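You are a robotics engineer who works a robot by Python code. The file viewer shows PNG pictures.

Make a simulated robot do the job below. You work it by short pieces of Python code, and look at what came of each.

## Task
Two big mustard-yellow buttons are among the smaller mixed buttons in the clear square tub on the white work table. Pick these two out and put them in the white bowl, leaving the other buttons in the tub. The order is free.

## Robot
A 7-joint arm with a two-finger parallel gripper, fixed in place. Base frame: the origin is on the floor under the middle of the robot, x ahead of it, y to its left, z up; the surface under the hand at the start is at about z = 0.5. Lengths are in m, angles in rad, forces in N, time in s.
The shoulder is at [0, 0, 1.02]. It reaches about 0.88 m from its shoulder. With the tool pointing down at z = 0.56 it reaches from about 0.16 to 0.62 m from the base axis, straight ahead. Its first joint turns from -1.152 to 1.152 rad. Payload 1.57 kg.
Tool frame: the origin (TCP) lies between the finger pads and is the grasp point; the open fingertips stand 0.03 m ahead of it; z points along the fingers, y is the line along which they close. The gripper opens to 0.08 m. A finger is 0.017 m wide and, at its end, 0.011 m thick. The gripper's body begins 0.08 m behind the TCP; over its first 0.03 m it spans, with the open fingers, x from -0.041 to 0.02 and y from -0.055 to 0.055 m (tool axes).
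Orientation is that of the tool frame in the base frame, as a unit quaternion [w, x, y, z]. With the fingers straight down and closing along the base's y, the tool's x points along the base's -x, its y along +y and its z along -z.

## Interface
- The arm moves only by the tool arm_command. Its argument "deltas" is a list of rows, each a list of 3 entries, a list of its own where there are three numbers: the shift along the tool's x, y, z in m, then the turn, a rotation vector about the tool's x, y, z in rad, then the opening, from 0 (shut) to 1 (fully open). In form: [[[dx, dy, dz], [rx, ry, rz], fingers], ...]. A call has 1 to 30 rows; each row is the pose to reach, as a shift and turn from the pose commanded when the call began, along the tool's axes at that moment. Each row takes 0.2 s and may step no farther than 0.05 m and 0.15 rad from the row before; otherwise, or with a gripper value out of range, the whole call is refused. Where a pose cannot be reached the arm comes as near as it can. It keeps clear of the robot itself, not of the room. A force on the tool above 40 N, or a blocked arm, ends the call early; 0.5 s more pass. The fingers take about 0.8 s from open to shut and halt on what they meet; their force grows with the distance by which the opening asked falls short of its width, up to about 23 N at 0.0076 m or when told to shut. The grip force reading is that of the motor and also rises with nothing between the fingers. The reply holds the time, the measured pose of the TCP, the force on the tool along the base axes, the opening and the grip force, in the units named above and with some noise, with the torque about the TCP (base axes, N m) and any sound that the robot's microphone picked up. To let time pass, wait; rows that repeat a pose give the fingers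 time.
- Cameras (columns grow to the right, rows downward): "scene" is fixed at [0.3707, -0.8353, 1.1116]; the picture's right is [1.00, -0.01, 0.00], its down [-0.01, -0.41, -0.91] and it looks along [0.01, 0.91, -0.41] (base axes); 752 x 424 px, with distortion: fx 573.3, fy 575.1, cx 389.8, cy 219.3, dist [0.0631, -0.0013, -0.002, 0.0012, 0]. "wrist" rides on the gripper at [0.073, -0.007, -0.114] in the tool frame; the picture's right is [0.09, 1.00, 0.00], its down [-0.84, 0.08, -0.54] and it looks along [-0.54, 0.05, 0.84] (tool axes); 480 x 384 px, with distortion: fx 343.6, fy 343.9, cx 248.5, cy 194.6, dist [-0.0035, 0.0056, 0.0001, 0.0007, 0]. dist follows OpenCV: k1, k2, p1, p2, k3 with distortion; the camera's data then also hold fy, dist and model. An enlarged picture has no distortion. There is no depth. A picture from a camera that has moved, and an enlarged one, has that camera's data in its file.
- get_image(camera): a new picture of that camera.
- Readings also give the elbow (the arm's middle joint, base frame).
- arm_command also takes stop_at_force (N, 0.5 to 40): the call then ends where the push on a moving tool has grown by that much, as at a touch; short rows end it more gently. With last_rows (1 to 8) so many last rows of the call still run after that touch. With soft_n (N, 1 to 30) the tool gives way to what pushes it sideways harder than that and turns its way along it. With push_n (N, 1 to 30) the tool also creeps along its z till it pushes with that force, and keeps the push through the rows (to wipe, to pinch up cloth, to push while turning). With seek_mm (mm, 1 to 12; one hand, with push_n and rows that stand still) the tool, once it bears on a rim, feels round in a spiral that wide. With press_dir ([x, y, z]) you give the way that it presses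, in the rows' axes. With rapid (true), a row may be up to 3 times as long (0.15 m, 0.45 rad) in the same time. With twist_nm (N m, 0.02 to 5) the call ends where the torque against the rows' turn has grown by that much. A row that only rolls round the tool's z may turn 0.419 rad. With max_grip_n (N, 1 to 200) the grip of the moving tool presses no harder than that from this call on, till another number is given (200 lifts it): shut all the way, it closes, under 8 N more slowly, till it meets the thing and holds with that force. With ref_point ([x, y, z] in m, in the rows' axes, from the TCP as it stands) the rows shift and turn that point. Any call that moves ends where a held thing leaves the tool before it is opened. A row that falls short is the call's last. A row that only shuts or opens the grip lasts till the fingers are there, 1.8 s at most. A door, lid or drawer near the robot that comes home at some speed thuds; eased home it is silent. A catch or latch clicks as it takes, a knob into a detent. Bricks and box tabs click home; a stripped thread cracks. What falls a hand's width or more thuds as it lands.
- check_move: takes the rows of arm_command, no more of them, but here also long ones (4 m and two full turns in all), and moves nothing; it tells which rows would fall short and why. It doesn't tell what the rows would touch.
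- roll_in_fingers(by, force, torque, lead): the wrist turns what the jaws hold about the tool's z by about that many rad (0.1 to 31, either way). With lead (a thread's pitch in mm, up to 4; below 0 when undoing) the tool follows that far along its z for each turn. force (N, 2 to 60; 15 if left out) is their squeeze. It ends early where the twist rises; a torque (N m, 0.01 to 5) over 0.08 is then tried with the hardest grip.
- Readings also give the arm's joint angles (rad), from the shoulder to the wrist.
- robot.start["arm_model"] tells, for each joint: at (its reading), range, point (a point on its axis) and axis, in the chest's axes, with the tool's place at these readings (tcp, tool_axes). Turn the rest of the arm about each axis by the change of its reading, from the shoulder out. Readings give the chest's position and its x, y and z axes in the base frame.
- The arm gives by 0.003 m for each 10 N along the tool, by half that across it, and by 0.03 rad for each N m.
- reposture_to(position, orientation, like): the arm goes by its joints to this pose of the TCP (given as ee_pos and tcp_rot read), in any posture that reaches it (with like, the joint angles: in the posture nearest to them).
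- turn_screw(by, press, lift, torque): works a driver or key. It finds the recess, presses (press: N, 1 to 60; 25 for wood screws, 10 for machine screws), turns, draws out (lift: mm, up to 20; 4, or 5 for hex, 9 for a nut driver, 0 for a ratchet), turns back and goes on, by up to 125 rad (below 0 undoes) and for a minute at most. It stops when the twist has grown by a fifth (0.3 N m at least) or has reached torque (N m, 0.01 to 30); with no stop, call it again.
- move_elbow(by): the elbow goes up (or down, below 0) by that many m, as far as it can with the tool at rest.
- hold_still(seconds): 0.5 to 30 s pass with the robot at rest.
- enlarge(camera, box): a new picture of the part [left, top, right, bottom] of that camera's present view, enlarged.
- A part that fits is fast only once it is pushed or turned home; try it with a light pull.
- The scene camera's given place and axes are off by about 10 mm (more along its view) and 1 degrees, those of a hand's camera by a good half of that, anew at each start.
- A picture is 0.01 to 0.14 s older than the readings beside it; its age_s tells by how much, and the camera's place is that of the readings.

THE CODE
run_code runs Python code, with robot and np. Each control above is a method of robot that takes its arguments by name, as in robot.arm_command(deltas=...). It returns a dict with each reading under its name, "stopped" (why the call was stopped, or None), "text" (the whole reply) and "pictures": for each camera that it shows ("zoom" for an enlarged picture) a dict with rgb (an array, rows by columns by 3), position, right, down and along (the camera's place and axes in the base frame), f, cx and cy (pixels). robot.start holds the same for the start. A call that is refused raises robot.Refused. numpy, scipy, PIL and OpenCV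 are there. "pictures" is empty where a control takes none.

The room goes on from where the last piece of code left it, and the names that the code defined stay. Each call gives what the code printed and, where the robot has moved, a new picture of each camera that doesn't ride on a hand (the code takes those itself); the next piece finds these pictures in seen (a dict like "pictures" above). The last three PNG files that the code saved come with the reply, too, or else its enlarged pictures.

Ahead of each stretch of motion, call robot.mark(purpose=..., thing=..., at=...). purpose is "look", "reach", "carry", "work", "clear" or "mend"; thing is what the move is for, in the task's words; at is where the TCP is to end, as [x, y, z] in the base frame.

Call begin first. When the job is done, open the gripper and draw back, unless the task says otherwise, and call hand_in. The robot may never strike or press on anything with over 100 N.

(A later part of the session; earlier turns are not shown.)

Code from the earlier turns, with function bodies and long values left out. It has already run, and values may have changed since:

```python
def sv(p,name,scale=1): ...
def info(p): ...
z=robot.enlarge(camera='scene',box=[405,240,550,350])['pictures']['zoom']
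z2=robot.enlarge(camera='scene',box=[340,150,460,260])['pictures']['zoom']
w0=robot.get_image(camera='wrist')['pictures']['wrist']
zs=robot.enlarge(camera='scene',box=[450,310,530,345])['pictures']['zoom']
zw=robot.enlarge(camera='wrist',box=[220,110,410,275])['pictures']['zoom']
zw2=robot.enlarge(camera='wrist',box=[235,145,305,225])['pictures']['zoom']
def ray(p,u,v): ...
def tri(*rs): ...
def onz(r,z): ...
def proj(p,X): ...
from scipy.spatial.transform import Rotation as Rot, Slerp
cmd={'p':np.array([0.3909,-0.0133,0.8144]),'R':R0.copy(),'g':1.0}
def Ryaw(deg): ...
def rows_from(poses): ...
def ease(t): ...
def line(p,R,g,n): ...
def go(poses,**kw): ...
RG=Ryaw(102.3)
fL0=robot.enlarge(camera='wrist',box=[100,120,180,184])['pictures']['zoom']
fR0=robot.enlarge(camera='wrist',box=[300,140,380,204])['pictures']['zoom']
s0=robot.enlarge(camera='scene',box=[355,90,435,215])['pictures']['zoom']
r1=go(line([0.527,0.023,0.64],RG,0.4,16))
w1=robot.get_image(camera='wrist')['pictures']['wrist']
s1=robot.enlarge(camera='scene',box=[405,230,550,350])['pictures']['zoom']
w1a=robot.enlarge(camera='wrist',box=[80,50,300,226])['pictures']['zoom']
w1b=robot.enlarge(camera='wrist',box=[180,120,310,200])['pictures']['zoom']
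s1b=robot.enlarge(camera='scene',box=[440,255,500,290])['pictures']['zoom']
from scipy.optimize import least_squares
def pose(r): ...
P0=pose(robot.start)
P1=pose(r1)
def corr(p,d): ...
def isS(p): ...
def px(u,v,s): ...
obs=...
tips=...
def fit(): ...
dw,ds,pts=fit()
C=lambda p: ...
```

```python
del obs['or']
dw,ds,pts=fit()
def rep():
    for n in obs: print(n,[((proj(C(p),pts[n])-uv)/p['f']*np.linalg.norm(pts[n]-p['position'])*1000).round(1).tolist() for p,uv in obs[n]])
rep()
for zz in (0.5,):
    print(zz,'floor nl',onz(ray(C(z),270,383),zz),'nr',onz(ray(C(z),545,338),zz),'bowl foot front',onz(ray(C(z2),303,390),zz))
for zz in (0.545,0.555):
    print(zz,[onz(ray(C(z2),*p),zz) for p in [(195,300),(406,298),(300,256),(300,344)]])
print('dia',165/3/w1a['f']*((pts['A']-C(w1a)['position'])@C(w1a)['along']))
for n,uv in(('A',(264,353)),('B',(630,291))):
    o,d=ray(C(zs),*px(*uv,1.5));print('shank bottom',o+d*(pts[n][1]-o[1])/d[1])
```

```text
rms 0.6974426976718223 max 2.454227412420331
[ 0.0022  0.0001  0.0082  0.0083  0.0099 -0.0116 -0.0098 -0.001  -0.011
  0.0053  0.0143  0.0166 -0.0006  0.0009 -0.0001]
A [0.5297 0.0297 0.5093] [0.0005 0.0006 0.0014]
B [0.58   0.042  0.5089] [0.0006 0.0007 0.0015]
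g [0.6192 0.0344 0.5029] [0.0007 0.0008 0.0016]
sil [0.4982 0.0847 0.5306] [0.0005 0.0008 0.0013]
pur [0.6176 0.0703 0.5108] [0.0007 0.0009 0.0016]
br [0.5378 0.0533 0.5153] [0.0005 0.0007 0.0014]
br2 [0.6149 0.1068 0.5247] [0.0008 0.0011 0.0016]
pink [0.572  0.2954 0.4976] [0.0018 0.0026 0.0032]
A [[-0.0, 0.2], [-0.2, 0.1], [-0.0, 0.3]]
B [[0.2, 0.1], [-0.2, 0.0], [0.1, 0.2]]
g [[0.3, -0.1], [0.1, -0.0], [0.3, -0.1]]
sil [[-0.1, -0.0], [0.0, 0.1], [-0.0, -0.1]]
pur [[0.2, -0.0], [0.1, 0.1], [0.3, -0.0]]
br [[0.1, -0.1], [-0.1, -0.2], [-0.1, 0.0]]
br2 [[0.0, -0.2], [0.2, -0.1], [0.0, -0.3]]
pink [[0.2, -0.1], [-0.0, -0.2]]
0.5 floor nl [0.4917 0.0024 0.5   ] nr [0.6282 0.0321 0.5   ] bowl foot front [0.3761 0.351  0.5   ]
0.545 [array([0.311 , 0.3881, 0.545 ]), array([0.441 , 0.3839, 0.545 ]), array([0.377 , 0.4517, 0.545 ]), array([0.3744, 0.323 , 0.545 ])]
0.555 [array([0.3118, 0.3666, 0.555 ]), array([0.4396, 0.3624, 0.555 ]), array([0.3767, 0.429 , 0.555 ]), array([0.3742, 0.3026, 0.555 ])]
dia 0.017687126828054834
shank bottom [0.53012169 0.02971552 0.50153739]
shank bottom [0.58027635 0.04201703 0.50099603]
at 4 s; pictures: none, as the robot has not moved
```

```python
RG=Ryaw(103)
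A=pts['A'].copy()
robot.mark(purpose='reach',thing='first big mustard-yellow button',at=[0.53,0.0297,0.534])
r2=go(line([A[0]+0.0003,A[1],0.553],RG,0.35,7))
P2=pose(r2)
w2=robot.enlarge(camera='wrist',box=[80,70,320,262])['pictures']['zoom'];sv(w2,'a.png',3)
s2=robot.enlarge(camera='scene',box=[440,300,520,345])['pictures']['zoom'];sv(s2,'b.png',1.5)
for n in ('A','B','sil','br'): print(n,proj(C(w2),pts[n])*3+1,proj(C(s2),pts[n])*1.5)
for y in (-1,1): print(proj(C(s2),P2[0]+P2[1]@np.array([0.0079,y*(r2['grip_width']/2+0.0009),0.03]))*1.5)
```

```text
time_s: 5.5
ee_pos: [0.5285, 0.0301, 0.5522]
tcp_rot: [-0.001, 0.781, -0.624, -0.001]
contact_force: [-0.7, -0.1, 0.2]
ft_torque: [0.04, 0.01, 0.0]
grip_width: 0.029
finger_force: 0.1
joint angles: [-0.056, 1.351, 0.333, 0.934, 0.002, 0.524, -1.74]
elbow: [0.359, 0.0201, 1.0095]
joints allow a turn about the tool's z of: [4.712, -1.222]
chest position: [-0.001, 0.0001, 1.0199]
chest axes: [[1.0, 0.0, 0.0], [0.0, 1.0, 0.0], [0.0, 0.0, 1.0]]
A [950.98940696 460.48528222] [406.40098174 371.89037273]
B [289.41800342 403.29896716] [770.57340297 309.89970683]
sil [1093.22715226 1223.43147417] [117.61931371  12.04720373]
br [764.88073834 712.91554411] [441.10144742 229.28073271]
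[535.5594141  302.01624639]
[312.1149651  338.65808464]
at 6 s; pictures: scene, a.png, b.png
```

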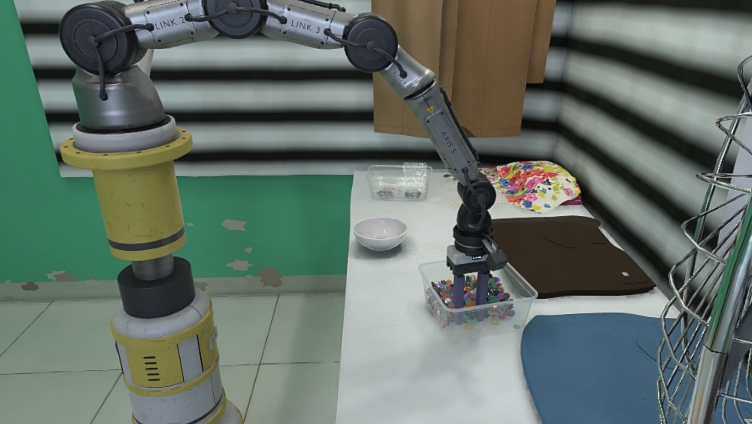

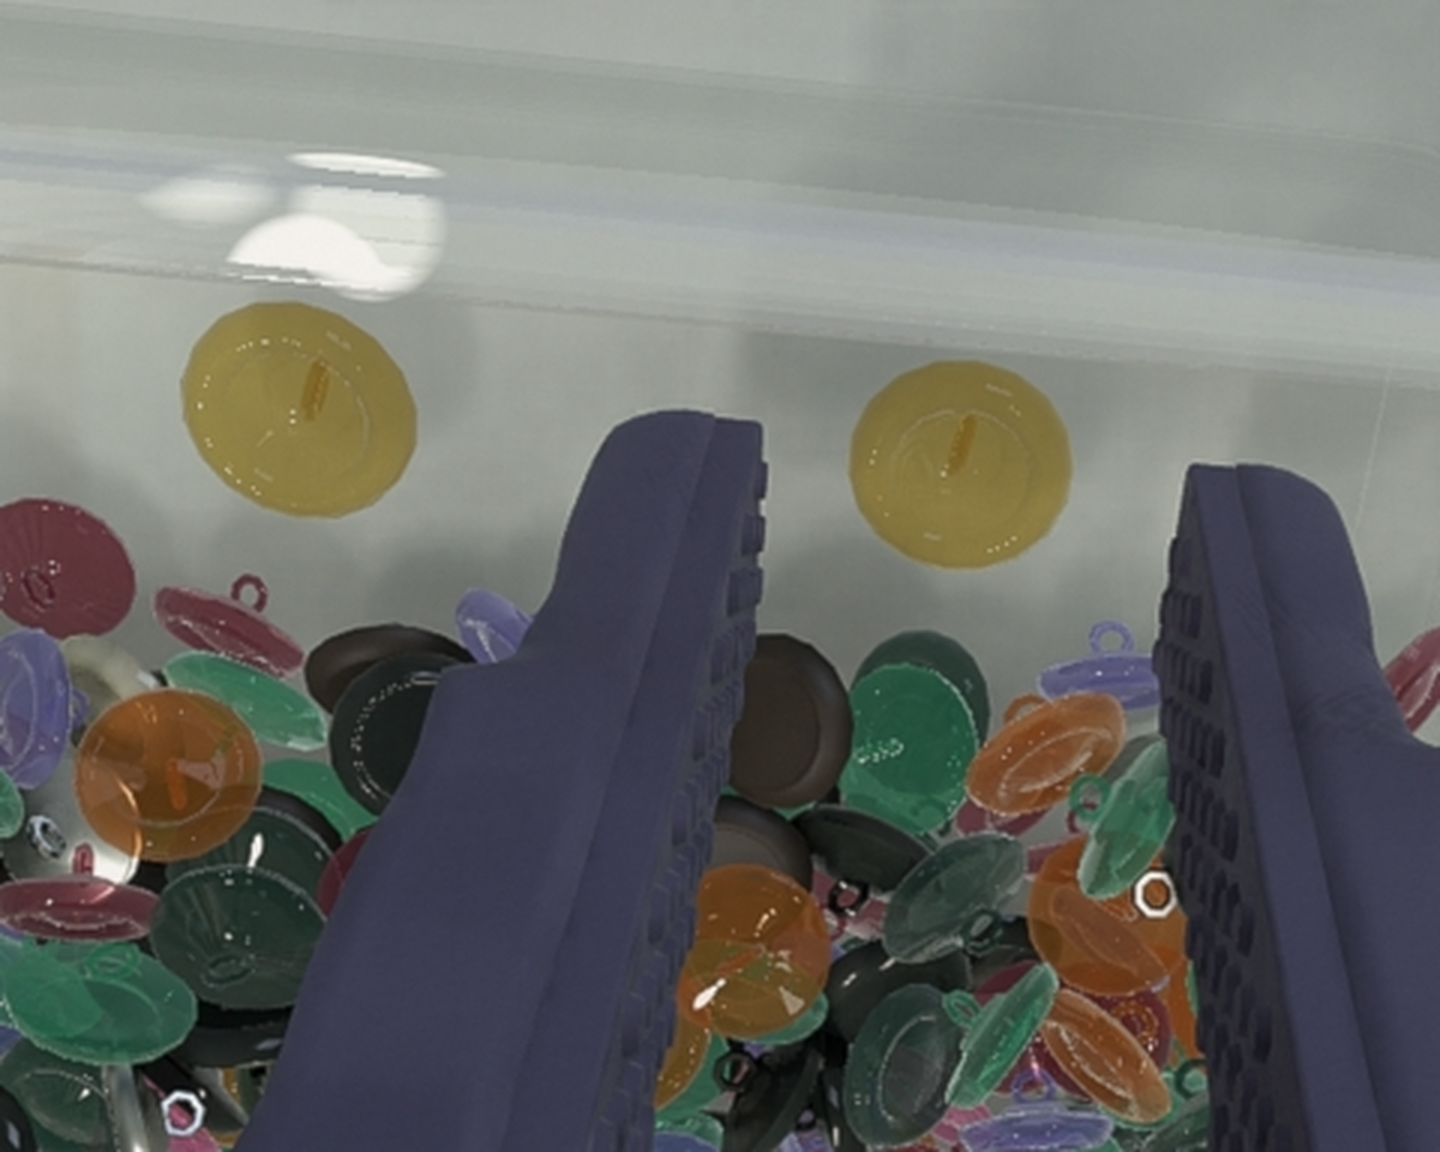

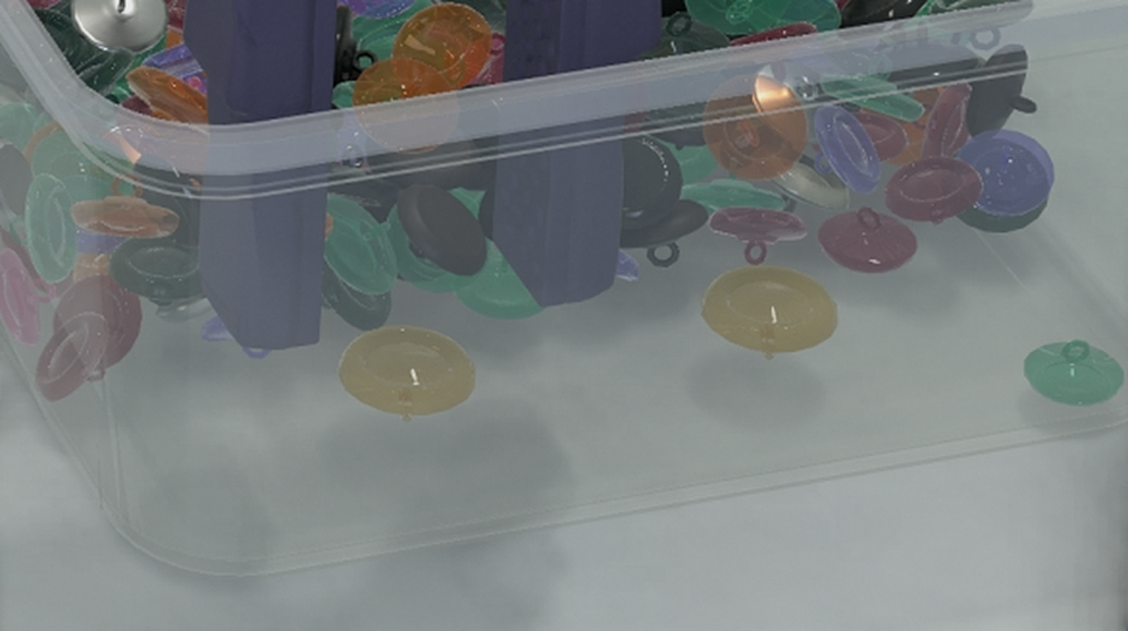

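```python
print(P2[1].T@(onz(ray(C(w2),*px(961,464,3)),0.5093)-P2[0]))
r3=go(line([cmd['p'][0]+0.0003,cmd['p'][1],0.5352],RG,0.35,4),stop_at_force=4)
if r3['stopped'] is None:
    r3=go([(cmd['p'],RG,0.0)],max_grip_n=10)
w3=robot.enlarge(camera='wrist',box=[160,90,320,218])['pictures']['zoom'];sv(w3,'a.png',2)
s3=robot.enlarge(camera='scene',box=[440,300,520,345])['pictures']['zoom'];sv(s3,'b.png',1.5)
```

```text
[ 0.00057698 -0.00019083  0.04289861]
time_s: 6.8
ee_pos: [0.5304, 0.0301, 0.5359]
tcp_rot: [-0.002, 0.781, -0.624, 0.0]
contact_force: [0.5, -0.6, 0.6]
ft_torque: [0.01, -0.03, 0.0]
grip_width: 0.029
finger_force: 0.0
joint angles: [-0.056, 1.412, 0.318, 0.881, 0.002, 0.531, -1.74]
elbow: [0.3622, 0.0204, 0.9892]
joints allow a turn about the tool's z of: [4.712, -1.222]
chest position: [-0.001, 0.0001, 1.0199]
chest axes: [[1.0, 0.0, 0.0], [0.0, 1.0, 0.0], [0.0, 0.0, 1.0]]
time_s: 8.0
ee_pos: [0.5304, 0.0301, 0.536]
tcp_rot: [-0.002, 0.781, -0.624, 0.0]
contact_force: [0.0, 0.8, 0.4]
mean force: [-0.03, 0.14, 0.09]
ft_torque: [0.03, -0.05, 0.02]
grip_width: 0.0167
finger_force: 9.3
joint angles: [-0.056, 1.412, 0.318, 0.881, 0.002, 0.531, -1.74]
elbow: [0.3586, 0.0207, 0.9915]
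joints allow a turn about the tool's z of: [4.712, -1.222]
chest position: [-0.001, 0.0001, 1.0199]
chest axes: [[1.0, 0.0, 0.0], [0.0, 1.0, 0.0], [0.0, 0.0, 1.0]]
at 8 s; pictures: scene, a.png, b.png
```

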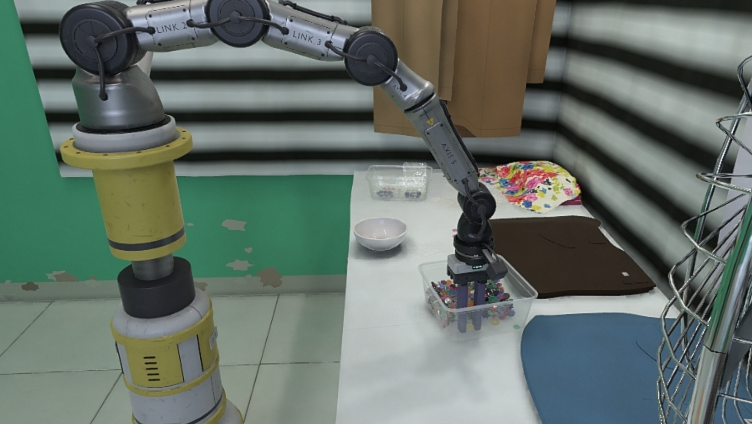

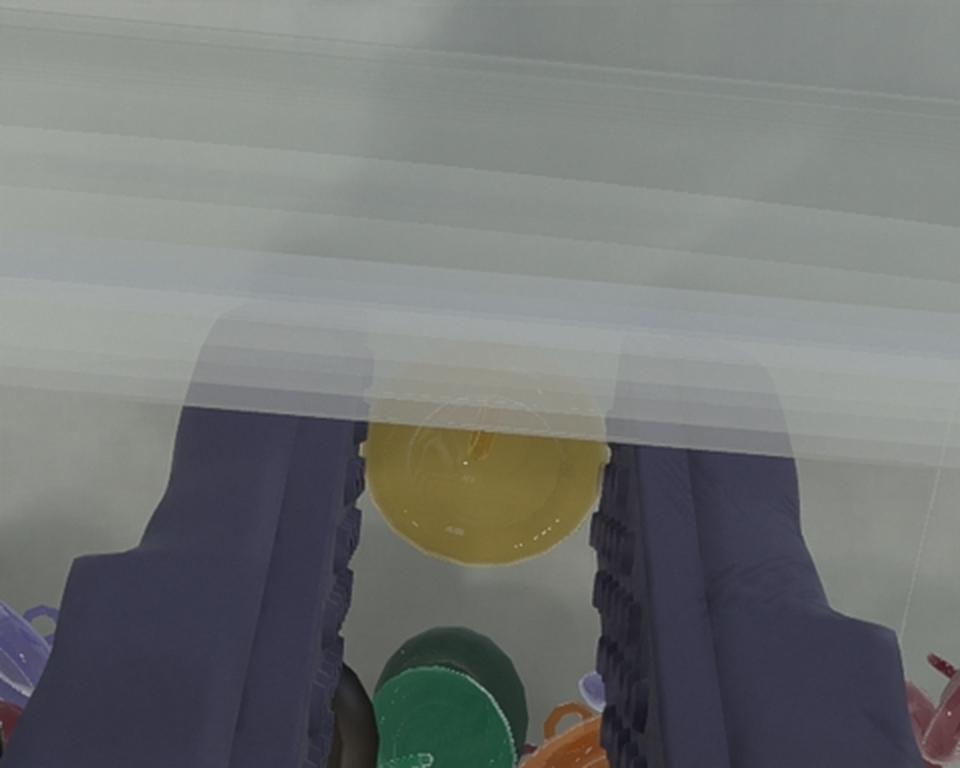

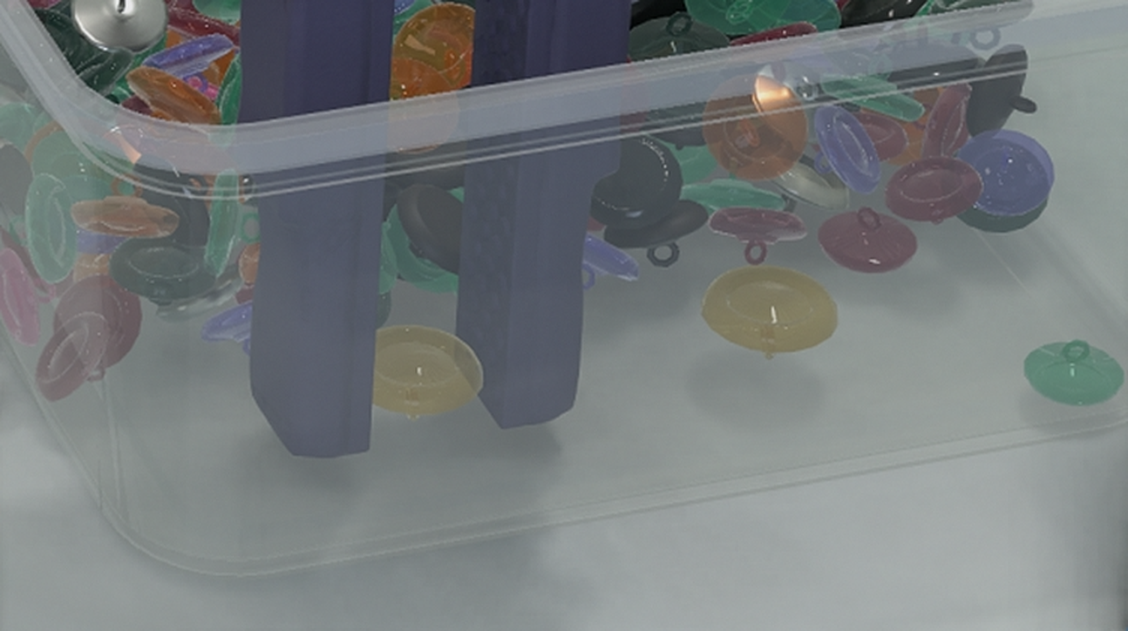

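```python
from scipy.interpolate import BSpline
def arc(way,R,g,n,gspan=(0,1)):
    W=np.array([cmd['p']]+[np.array(w,float) for w in way]);k=2
    t=np.r_[[0]*k,np.linspace(0,1,len(W)-k+1),[1]*k]
    Q=BSpline(t,W,k)(np.linspace(0,1,600));L=np.r_[0,np.cumsum(np.linalg.norm(np.diff(Q,axis=0),axis=1))]
    rv=Rot.from_matrix(cmd['R'].T@R).as_rotvec();out=[]
    for i in range(1,n+1):
        u=i/n;s=0.25*u+0.75*(3*u*u-2*u**3)
        p=np.array([np.interp(s*L[-1],L,Q[:,j]) for j in range(3)])
        sg=np.clip((s-gspan[0])/(gspan[1]-gspan[0]),0,1)
        out.append((p,cmd['R']@Rot.from_rotvec(s*rv).as_matrix(),cmd['g']+sg*(g-cmd['g'])))
    return out
p=cmd['p']
path=arc([[p[0],p[1],0.60],[p[0],p[1]+0.005,0.665],[0.40,0.325,0.665],[0.376,0.378,0.62]],RG,0.0,18)
print(np.array([q[0] for q in path]).round(3));print(robot.check_move(deltas=rows_from(path))['text'])
robot.mark(purpose='carry',thing='first big mustard-yellow button',at=[0.376,0.378,0.545])
r4=go(path);P4=pose(r4)
w4=robot.get_image(camera='wrist')['pictures']['wrist'];sv(w4,'a.png',2.5)
s4=robot.enlarge(camera='scene',box=[330,190,440,260])['pictures']['zoom'];sv(s4,'b.png',1.5)
```

```text
[[0.53  0.03  0.545]
 [0.53  0.03  0.562]
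 [0.53  0.03  0.583]
 [0.53  0.031 0.609]
 [0.53  0.034 0.639]
 [0.518 0.06  0.654]
 [0.504 0.092 0.661]
 [0.489 0.126 0.664]
 [0.474 0.16  0.665]
 [0.459 0.194 0.665]
 [0.444 0.228 0.664]
 [0.429 0.26  0.661]
 [0.416 0.29  0.656]
 [0.404 0.317 0.65 ]
 [0.393 0.339 0.642]
 [0.385 0.358 0.634]
 [0.379 0.37  0.626]
 [0.376 0.378 0.62 ]]
every row is in reach
time_s: 12.1
ee_pos: [0.3759, 0.3784, 0.6197]
tcp_rot: [-0.002, 0.781, -0.624, 0.0]
contact_force: [1.3, 0.2, 0.7]
ft_torque: [0.03, 0.03, 0.02]
grip_width: 0.0167
finger_force: 8.7
joint angles: [-0.789, 1.161, 0.375, 1.047, 0.002, 0.559, -1.007]
elbow: [0.2485, 0.2529, 1.0732]
joints allow a turn about the tool's z of: [4.014, -1.92]
chest position: [-0.001, 0.0001, 1.0199]
chest axes: [[1.0, 0.0, 0.0], [0.0, 1.0, 0.0], [0.0, 0.0, 1.0]]
at 12 s; pictures: scene, a.png, b.png
```

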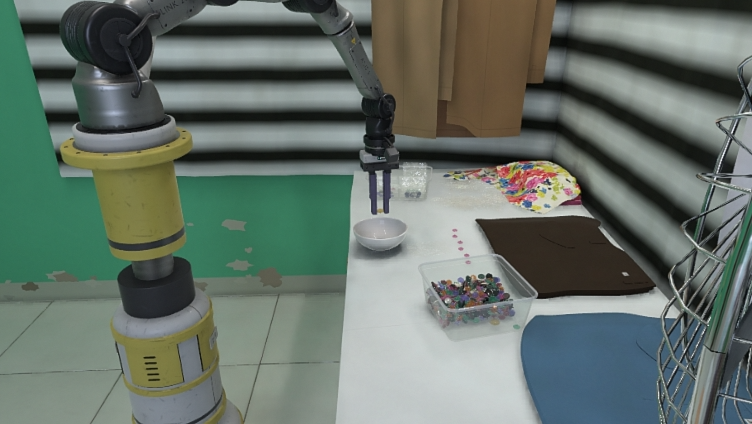

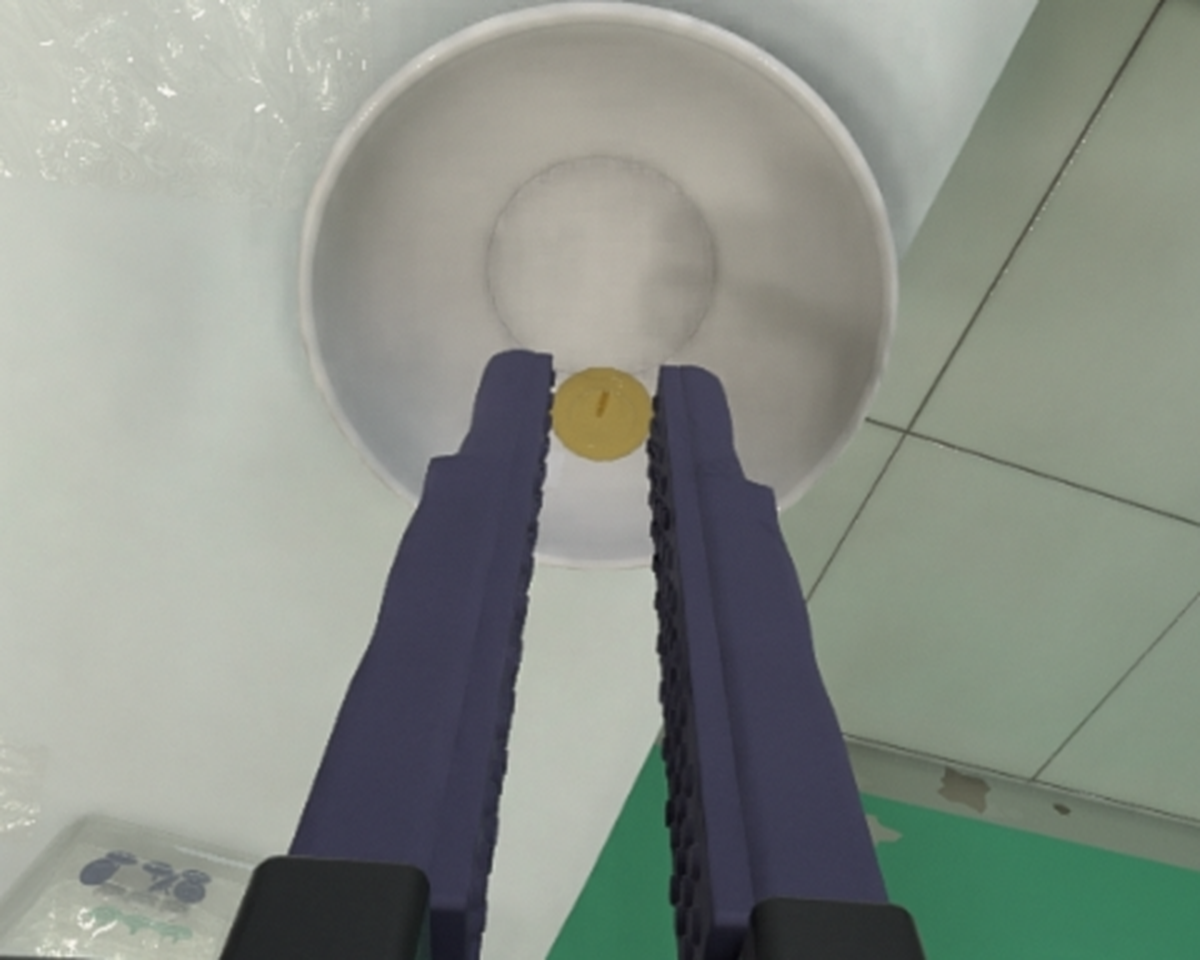

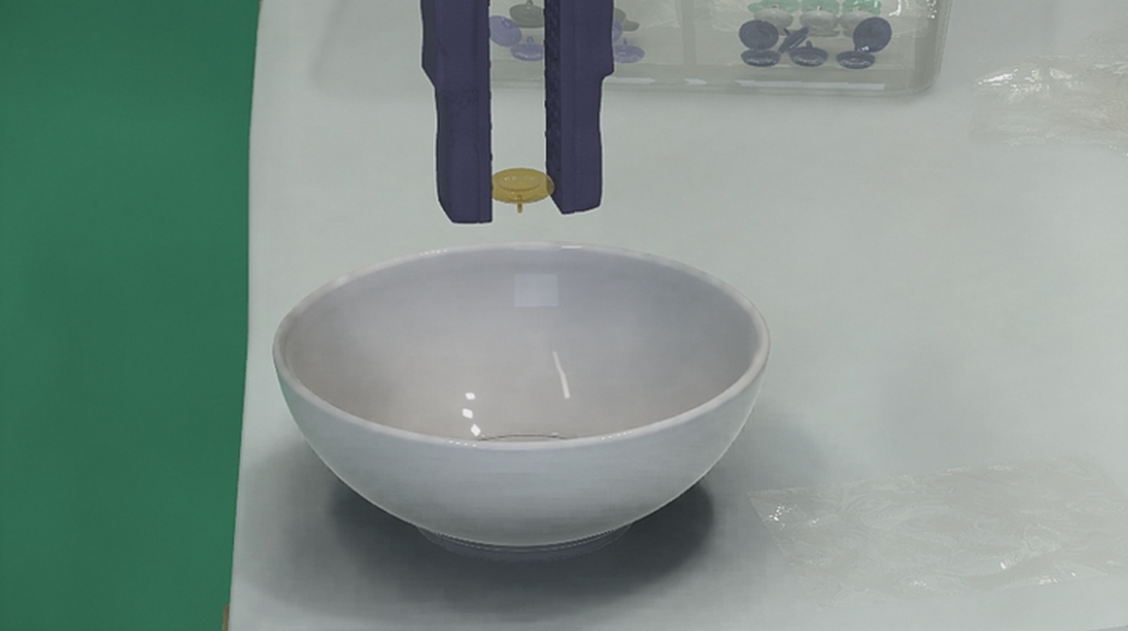

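```python
rimw=[(600,1),(299,280),(899,290),(600,569),(400,68),(800,80),(345,430),(850,440)]
rims=[(273,345),(770,345),(522,241),(522,449)]
def rr(x): return [np.linalg.norm((lambda o,d:o+d*(x[2]-o[2])/d[2])(*ray(C(p),*px(*uv,s)))[:2]-x[:2])-x[3] for p,s,L in((w4,2.5,rimw),(s4,1.5,rims)) for uv in L]
s=least_squares(rr,[0.376,0.38,0.548,0.064]);print(s.x.round(4),np.round(s.fun,4));bowl=s.x
for zz in (0.503,0.507,0.511,0.515):
    Q=np.array([onz(ray(C(w4),*px(*uv,2.5)),zz) for uv in [(602,155),(602,375),(487,265),(718,265)]])
    c=least_squares(lambda x:np.linalg.norm(Q[:,:2]-x[:2],axis=1)-x[2],[0.376,0.38,0.02]).x
    print(zz,c.round(4),'scene far edge',onz(ray(C(s4),*px(522,435,1.5)),zz))
```

```text
[0.3751 0.3841 0.5473 0.0651] [-0.0003  0.0002  0.0011  0.0005  0.     -0.0002 -0.0001  0.0006 -0.0011
  0.0006 -0.0008 -0.0005]
0.503 [0.3746 0.3844 0.0303] scene far edge [0.376  0.4185 0.503 ]
0.507 [0.3749 0.3831 0.0298] scene far edge [0.3759 0.4103 0.507 ]
0.511 [0.3753 0.3818 0.0292] scene far edge [0.3758 0.4021 0.511 ]
0.515 [0.3757 0.3805 0.0287] scene far edge [0.3757 0.3938 0.515 ]
at 12 s; pictures: none, as the robot has not moved
```

```python
bc=np.array([0.375,0.384,0.0]);tx=RG[:,0]
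pa=bc-0.011*tx
robot.mark(purpose='carry',thing='first big mustard-yellow button',at=[pa[0],pa[1],0.541])
r=go(line([pa[0],pa[1],0.549],RG,0.0,6))
r=go(line([pa[0],pa[1],0.541],RG,0.0,2),stop_at_force=2.5)
if r['stopped']: cmd['p']=np.array(r['ee_pos'])
robot.mark(purpose='clear',thing='first big mustard-yellow button',at=cmd['p'].tolist())
r=go([(cmd['p'],RG,0.35)])
w5=robot.get_image(camera='wrist')['pictures']['wrist'];sv(w5,'a.png',2.5)
s5=robot.enlarge(camera='scene',box=[330,190,440,260])['pictures']['zoom'];sv(s5,'b.png',1.5)
```

```text
time_s: 13.7
ee_pos: [0.371, 0.3944, 0.5479]
tcp_rot: [-0.002, 0.781, -0.624, 0.0]
contact_force: [-0.6, -0.2, -0.2]
ft_torque: [-0.02, 0.0, -0.03]
grip_width: 0.0167
finger_force: 8.4
joint angles: [-0.815, 1.388, 0.325, 0.86, 0.002, 0.567, -0.981]
elbow: [0.2465, 0.2625, 0.9991]
joints allow a turn about the tool's z of: [3.84, -1.92]
chest position: [-0.001, 0.0001, 1.0199]
chest axes: [[1.0, 0.0, 0.0], [0.0, 1.0, 0.0], [0.0, 0.0, 1.0]]
time_s: 14.6
ee_pos: [0.3714, 0.3948, 0.5409]
tcp_rot: [-0.002, 0.781, -0.624, 0.0]
contact_force: [0.2, 1.1, 0.4]
ft_torque: [-0.02, 0.01, 0.01]
grip_width: 0.0167
finger_force: 8.6
joint angles: [-0.815, 1.417, 0.316, 0.836, 0.002, 0.574, -0.981]
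elbow: [0.2466, 0.263, 0.992]
joints allow a turn about the tool's z of: [3.84, -1.92]
chest position: [-0.001, 0.0001, 1.0199]
chest axes: [[1.0, 0.0, 0.0], [0.0, 1.0, 0.0], [0.0, 0.0, 1.0]]
time_s: 15.1
ee_pos: [0.3717, 0.3939, 0.5413]
tcp_rot: [-0.002, 0.781, -0.624, 0.0]
contact_force: [0.6, 0.4, 0.2]
mean force: [-0.07, -0.06, -0.25]
ft_torque: [-0.01, 0.04, 0.01]
grip_width: 0.0279
finger_force: 0.0
joint angles: [-0.815, 1.419, 0.314, 0.833, 0.002, 0.574, -0.983]
elbow: [0.2466, 0.263, 0.992]
joints allow a turn about the tool's z of: [3.84, -1.92]
chest position: [-0.001, 0.0001, 1.0199]
chest axes: [[1.0, 0.0, 0.0], [0.0, 1.0, 0.0], [0.0, 0.0, 1.0]]
at 15 s; pictures: scene, a.png, b.png
```

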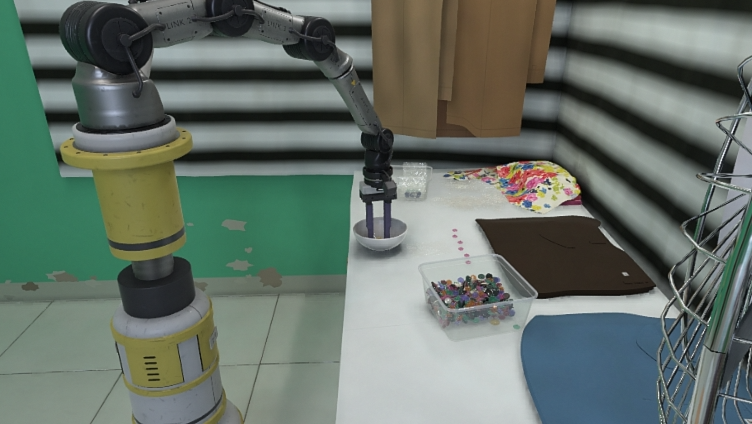

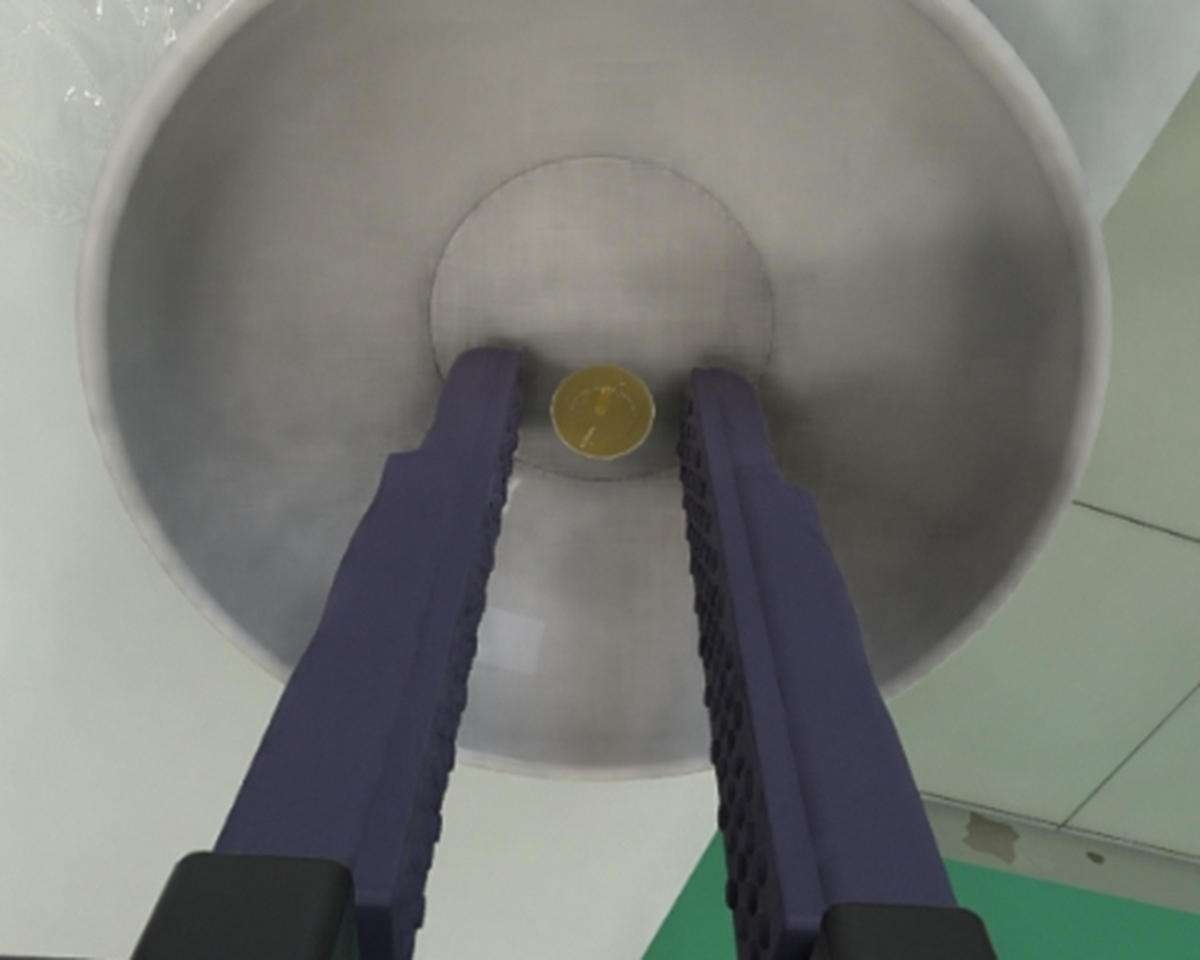

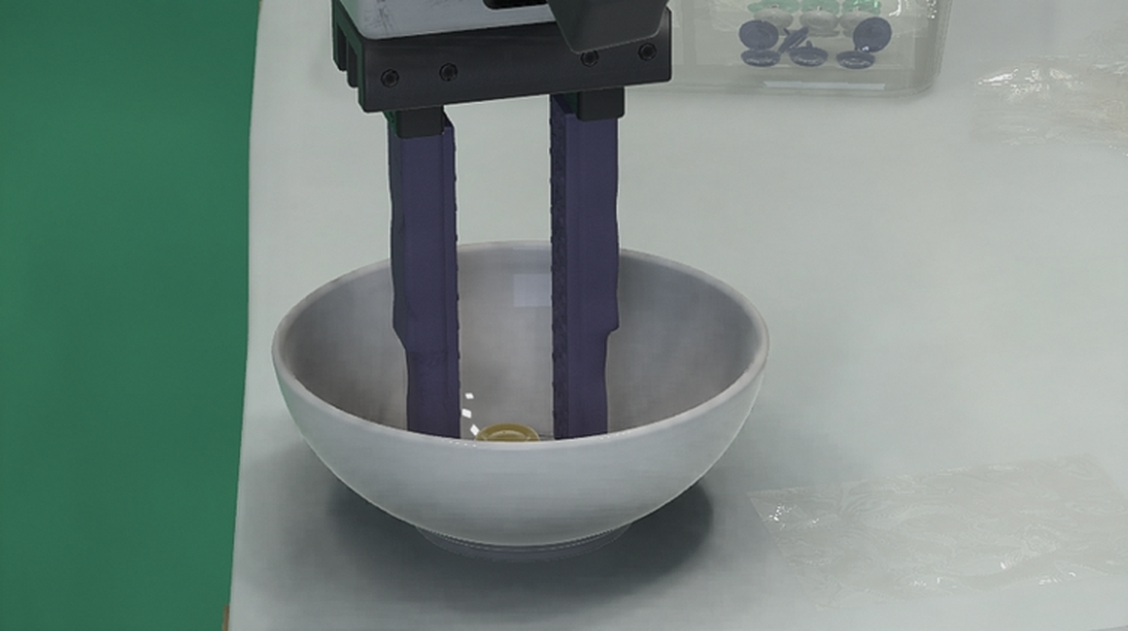

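```python
B=pts['B']+0.0015*tx
p=cmd['p']
path=arc([[p[0],p[1],0.59],[p[0],p[1]-0.005,0.66],[B[0],B[1],0.675],[B[0],B[1],0.60],[B[0],B[1],0.555]],RG,0.35,22)
print(np.array([q[0] for q in path]).round(3));ck=robot.check_move(deltas=rows_from(path))['text'];print(ck)
assert 'every row' in ck
robot.mark(purpose='reach',thing='second big mustard-yellow button',at=[B[0],B[1],0.535])
r6=go(path);P6=pose(r6)
w6=robot.enlarge(camera='wrist',box=[120,70,360,262])['pictures']['zoom'];sv(w6,'a.png',3)
s6=robot.enlarge(camera='scene',box=[455,295,535,340])['pictures']['zoom'];sv(s6,'b.png',1.5)
```

```text
[[0.373 0.395 0.55 ]
 [0.373 0.395 0.565]
 [0.373 0.394 0.584]
 [0.373 0.393 0.607]
 [0.374 0.389 0.633]
 [0.387 0.367 0.647]
 [0.402 0.34  0.655]
 [0.42  0.311 0.66 ]
 [0.438 0.28  0.663]
 [0.456 0.249 0.666]
 [0.475 0.217 0.667]
 [0.494 0.185 0.668]
 [0.513 0.153 0.669]
 [0.531 0.123 0.668]
 [0.549 0.094 0.665]
 [0.565 0.066 0.66 ]
 [0.578 0.044 0.647]
 [0.58  0.041 0.621]
 [0.58  0.041 0.598]
 [0.58  0.041 0.579]
 [0.58  0.041 0.564]
 [0.58  0.041 0.555]]
every row is in reach
time_s: 20.0
ee_pos: [0.5813, 0.0398, 0.5551]
tcp_rot: [-0.002, 0.781, -0.624, 0.0]
contact_force: [-0.1, 0.2, -1.0]
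ft_torque: [0.0, 0.02, 0.03]
grip_width: 0.0279
finger_force: 0.1
joint angles: [-0.068, 1.534, 0.208, 0.644, 0.002, 0.757, -1.728]
elbow: [0.3612, 0.0272, 0.9657]
joints allow a turn about the tool's z of: [4.712, -1.222]
chest position: [-0.001, 0.0001, 1.0199]
chest axes: [[1.0, 0.0, 0.0], [0.0, 1.0, 0.0], [0.0, 0.0, 1.0]]
at 20 s; pictures: scene, a.png, b.png
```

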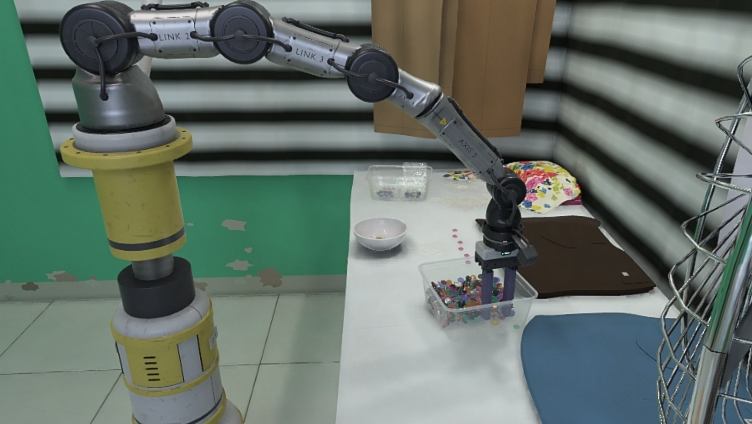

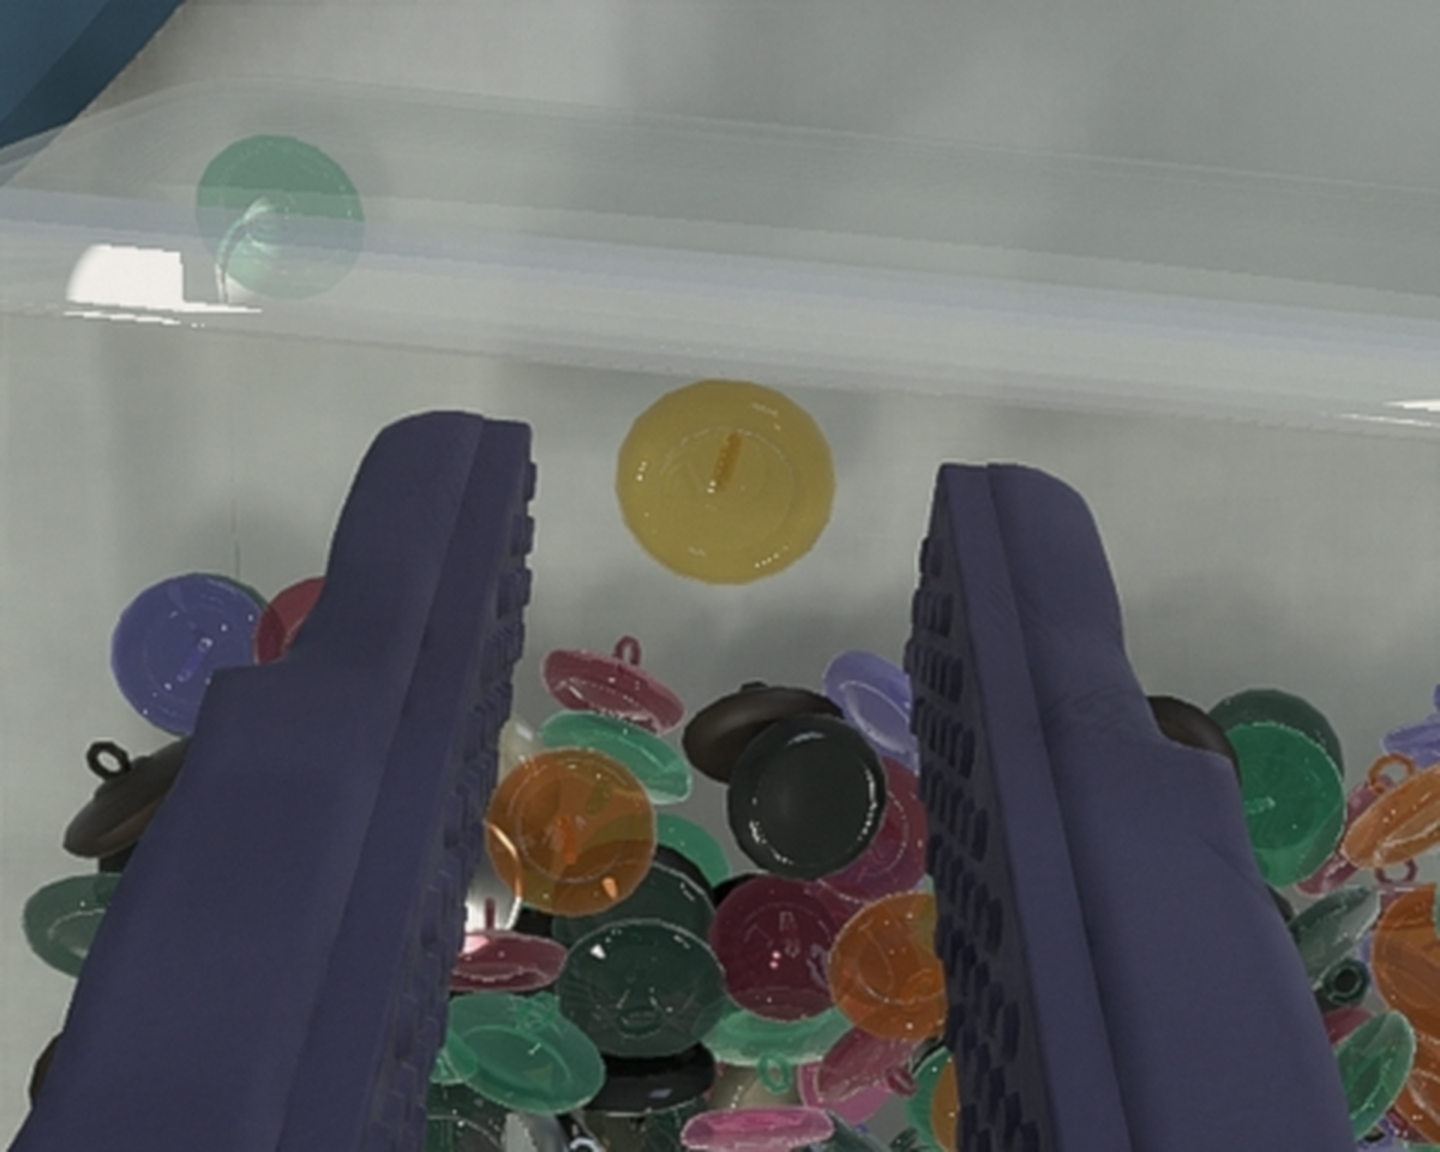

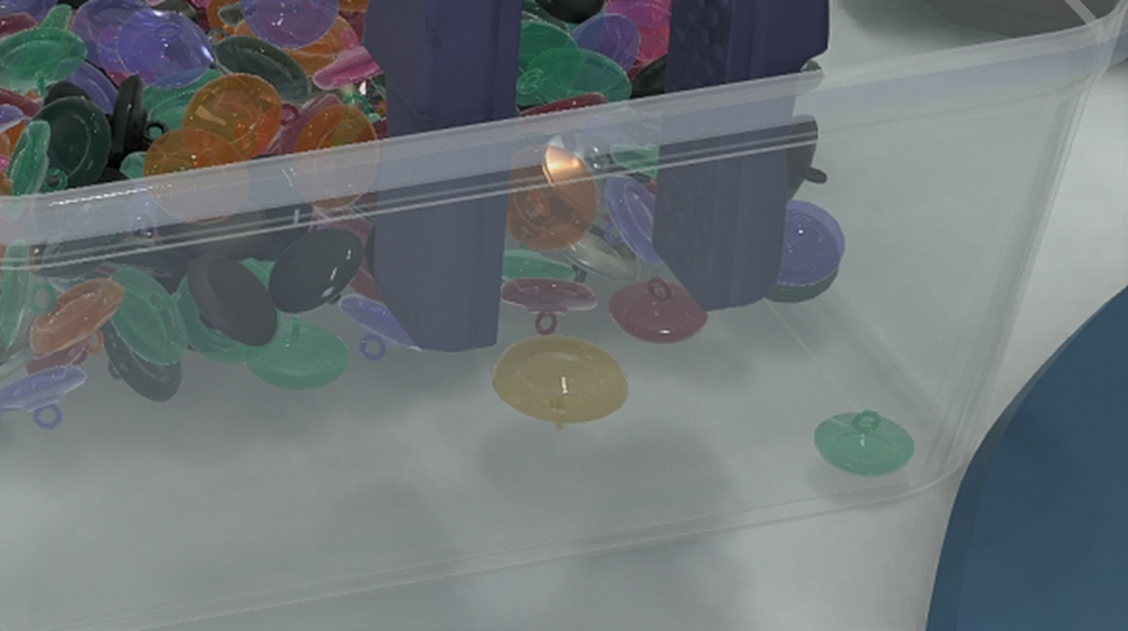

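```python
e=P6[1].T@(onz(ray(C(w6),*px(726,481,3)),0.509)-P6[0]);print(e)
tgt=cmd['p']+RG@np.array([np.clip(e[0]+0.0012,-.002,.002),np.clip(e[1],-.002,.002),0]);tgt[2]=0.535
r7=go(line(tgt,RG,0.35,4),stop_at_force=4)
if r7['stopped'] is None:
    r7=go([(cmd['p'],RG,0.0)],max_grip_n=10)
sv(robot.enlarge(camera='wrist',box=[160,90,320,218])['pictures']['zoom'],'a.png',2)
sv(robot.enlarge(camera='scene',box=[455,295,535,340])['pictures']['zoom'],'b.png',1.5)
```

```text
[-0.00261374  0.00178217  0.04610133]
time_s: 21.3
ee_pos: [0.5789, 0.0421, 0.535]
tcp_rot: [-0.002, 0.781, -0.624, 0.0]
contact_force: [-0.4, 0.8, -0.2]
ft_torque: [0.04, 0.01, -0.01]
grip_width: 0.0279
finger_force: 0.0
joint angles: [-0.072, 1.6, 0.188, 0.595, 0.002, 0.759, -1.724]
elbow: [0.3567, 0.0209, 0.9478]
joints allow a turn about the tool's z of: [4.712, -1.222]
chest position: [-0.001, 0.0001, 1.0199]
chest axes: [[1.0, 0.0, 0.0], [0.0, 1.0, 0.0], [0.0, 0.0, 1.0]]
time_s: 22.5
ee_pos: [0.5789, 0.0421, 0.5351]
tcp_rot: [-0.002, 0.781, -0.624, 0.0]
contact_force: [0.8, -0.4, 0.1]
mean force: [-0.1, -0.11, 0.02]
ft_torque: [0.02, -0.04, -0.02]
grip_width: 0.0166
finger_force: 9.1
joint angles: [-0.072, 1.599, 0.188, 0.595, 0.002, 0.759, -1.724]
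elbow: [0.3567, 0.0209, 0.9478]
joints allow a turn about the tool's z of: [4.712, -1.222]
chest position: [-0.001, 0.0001, 1.0199]
chest axes: [[1.0, 0.0, 0.0], [0.0, 1.0, 0.0], [0.0, 0.0, 1.0]]
at 23 s; pictures: scene, a.png, b.png
```

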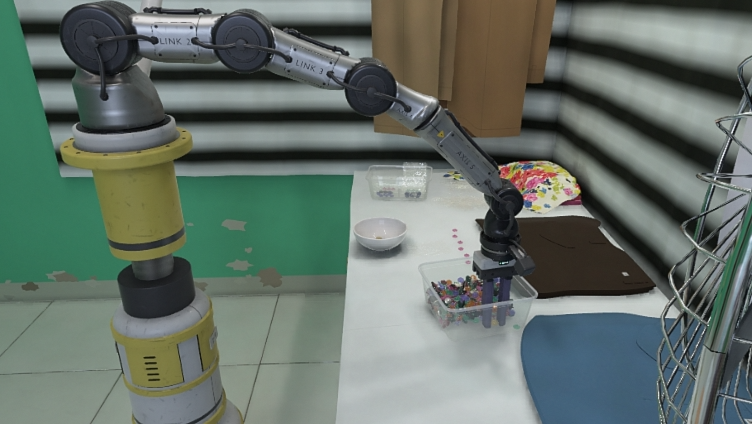

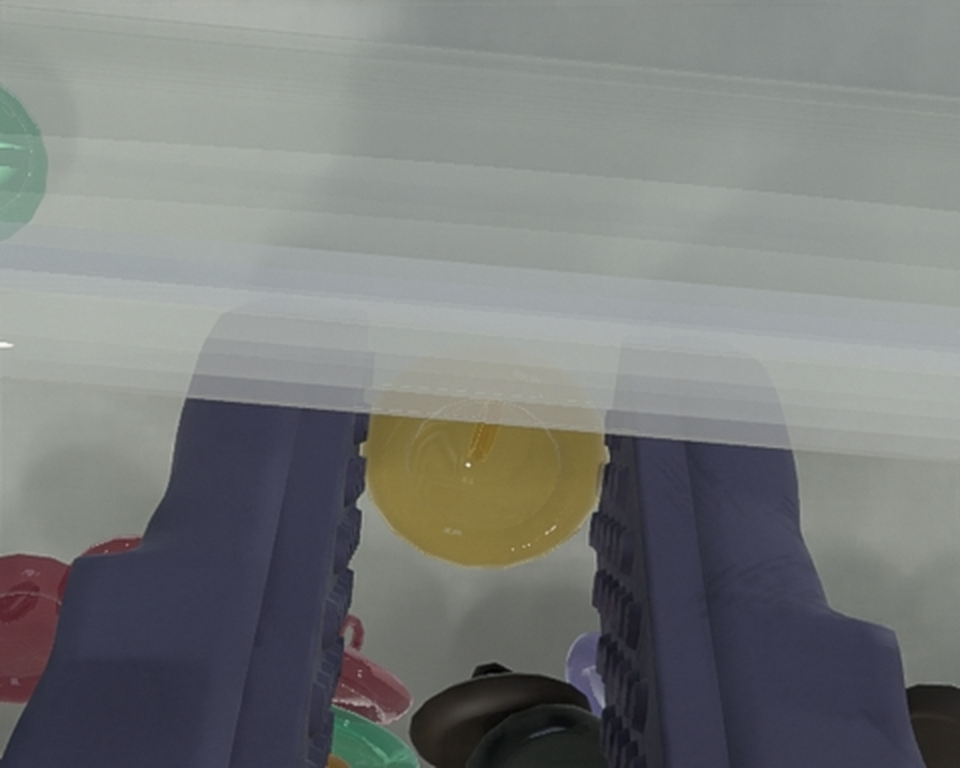

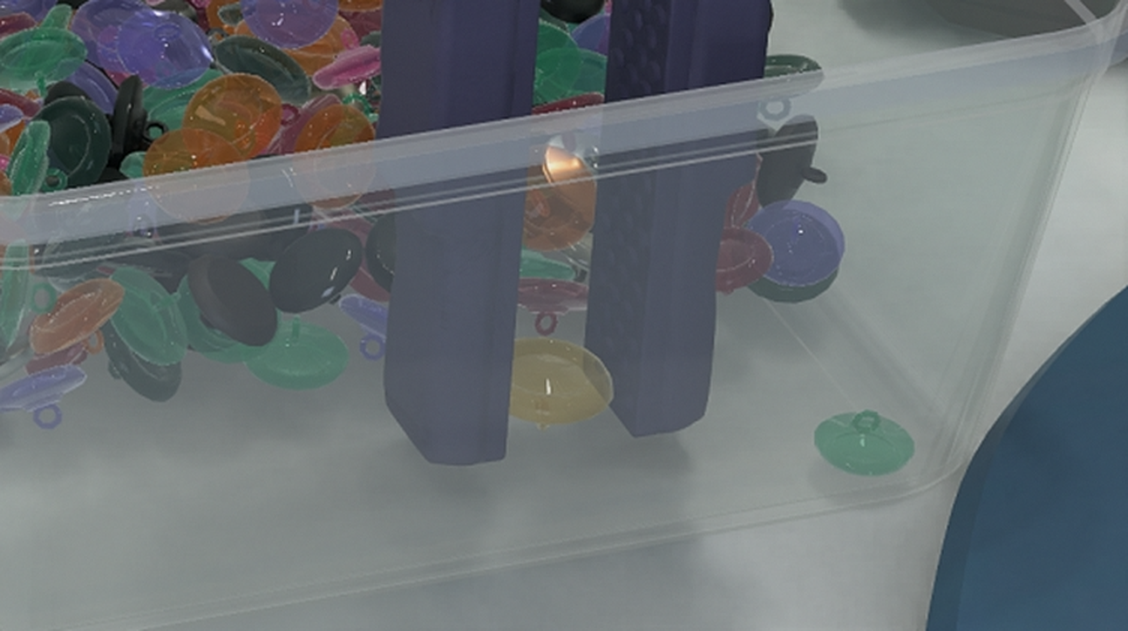

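```python
pb=bc+0.0115*tx;p=cmd['p']
path=arc([[p[0],p[1],0.60],[p[0],p[1]+0.004,0.67],[pb[0],pb[1],0.66],[pb[0],pb[1],0.59],[pb[0],pb[1],0.55]],RG,0.0,23)
ck=robot.check_move(deltas=rows_from(path))['text'];print(ck);assert 'every row' in ck
robot.mark(purpose='carry',thing='second big mustard-yellow button',at=[pb[0],pb[1],0.542])
r=go(path);assert r['stopped'] is None and r['grip_width']>0.012
r=go(line([pb[0],pb[1],0.542],RG,0.0,2),stop_at_force=2.5)
if r['stopped']: cmd['p']=np.array(r['ee_pos'])
robot.mark(purpose='clear',thing='second big mustard-yellow button',at=cmd['p'].tolist())
r=go([(cmd['p'],RG,0.3)])
sv(robot.get_image(camera='wrist')['pictures']['wrist'],'a.png',2.5)
sv(robot.enlarge(camera='scene',box=[330,190,440,260])['pictures']['zoom'],'b.png',1.5)
```

```text
every row is in reach
time_s: 27.6
ee_pos: [0.3786, 0.3728, 0.5514]
tcp_rot: [-0.002, 0.781, -0.624, 0.0]
contact_force: [0.4, 0.3, 0.2]
ft_torque: [0.03, 0.02, 0.0]
grip_width: 0.0166
finger_force: 9.3
joint angles: [-0.777, 1.358, 0.337, 0.918, 0.002, 0.529, -1.019]
elbow: [0.2571, 0.2533, 1.007]
joints allow a turn about the tool's z of: [4.014, -1.92]
chest position: [-0.001, 0.0001, 1.0199]
chest axes: [[1.0, 0.0, 0.0], [0.0, 1.0, 0.0], [0.0, 0.0, 1.0]]
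time_s: 28.3
ee_pos: [0.3785, 0.3728, 0.5428]
tcp_rot: [-0.001, 0.781, -0.624, 0.0]
contact_force: [-0.1, 0.1, 0.2]
ft_torque: [-0.02, -0.01, 0.0]
grip_width: 0.0166
finger_force: 8.8
joint angles: [-0.777, 1.384, 0.33, 0.897, 0.002, 0.531, -1.019]
elbow: [0.2553, 0.2534, 1.001]
joints allow a turn about the tool's z of: [4.014, -1.92]
chest position: [-0.001, 0.0001, 1.0199]
chest axes: [[1.0, 0.0, 0.0], [0.0, 1.0, 0.0], [0.0, 0.0, 1.0]]
time_s: 29.1
ee_pos: [0.3785, 0.3727, 0.5426]
tcp_rot: [-0.002, 0.781, -0.624, 0.0]
contact_force: [-0.4, 0.0, 0.5]
mean force: [-0.03, -0.19, -0.17]
ft_torque: [0.03, -0.01, 0.01]
grip_width: 0.0261
finger_force: 0.0
joint angles: [-0.777, 1.384, 0.332, 0.897, 0.002, 0.531, -1.019]
elbow: [0.2553, 0.2534, 1.001]
joints allow a turn about the tool's z of: [4.014, -1.92]
chest position: [-0.001, 0.0001, 1.0199]
chest axes: [[1.0, 0.0, 0.0], [0.0, 1.0, 0.0], [0.0, 0.0, 1.0]]
at 29 s; pictures: scene, a.png, b.png
```

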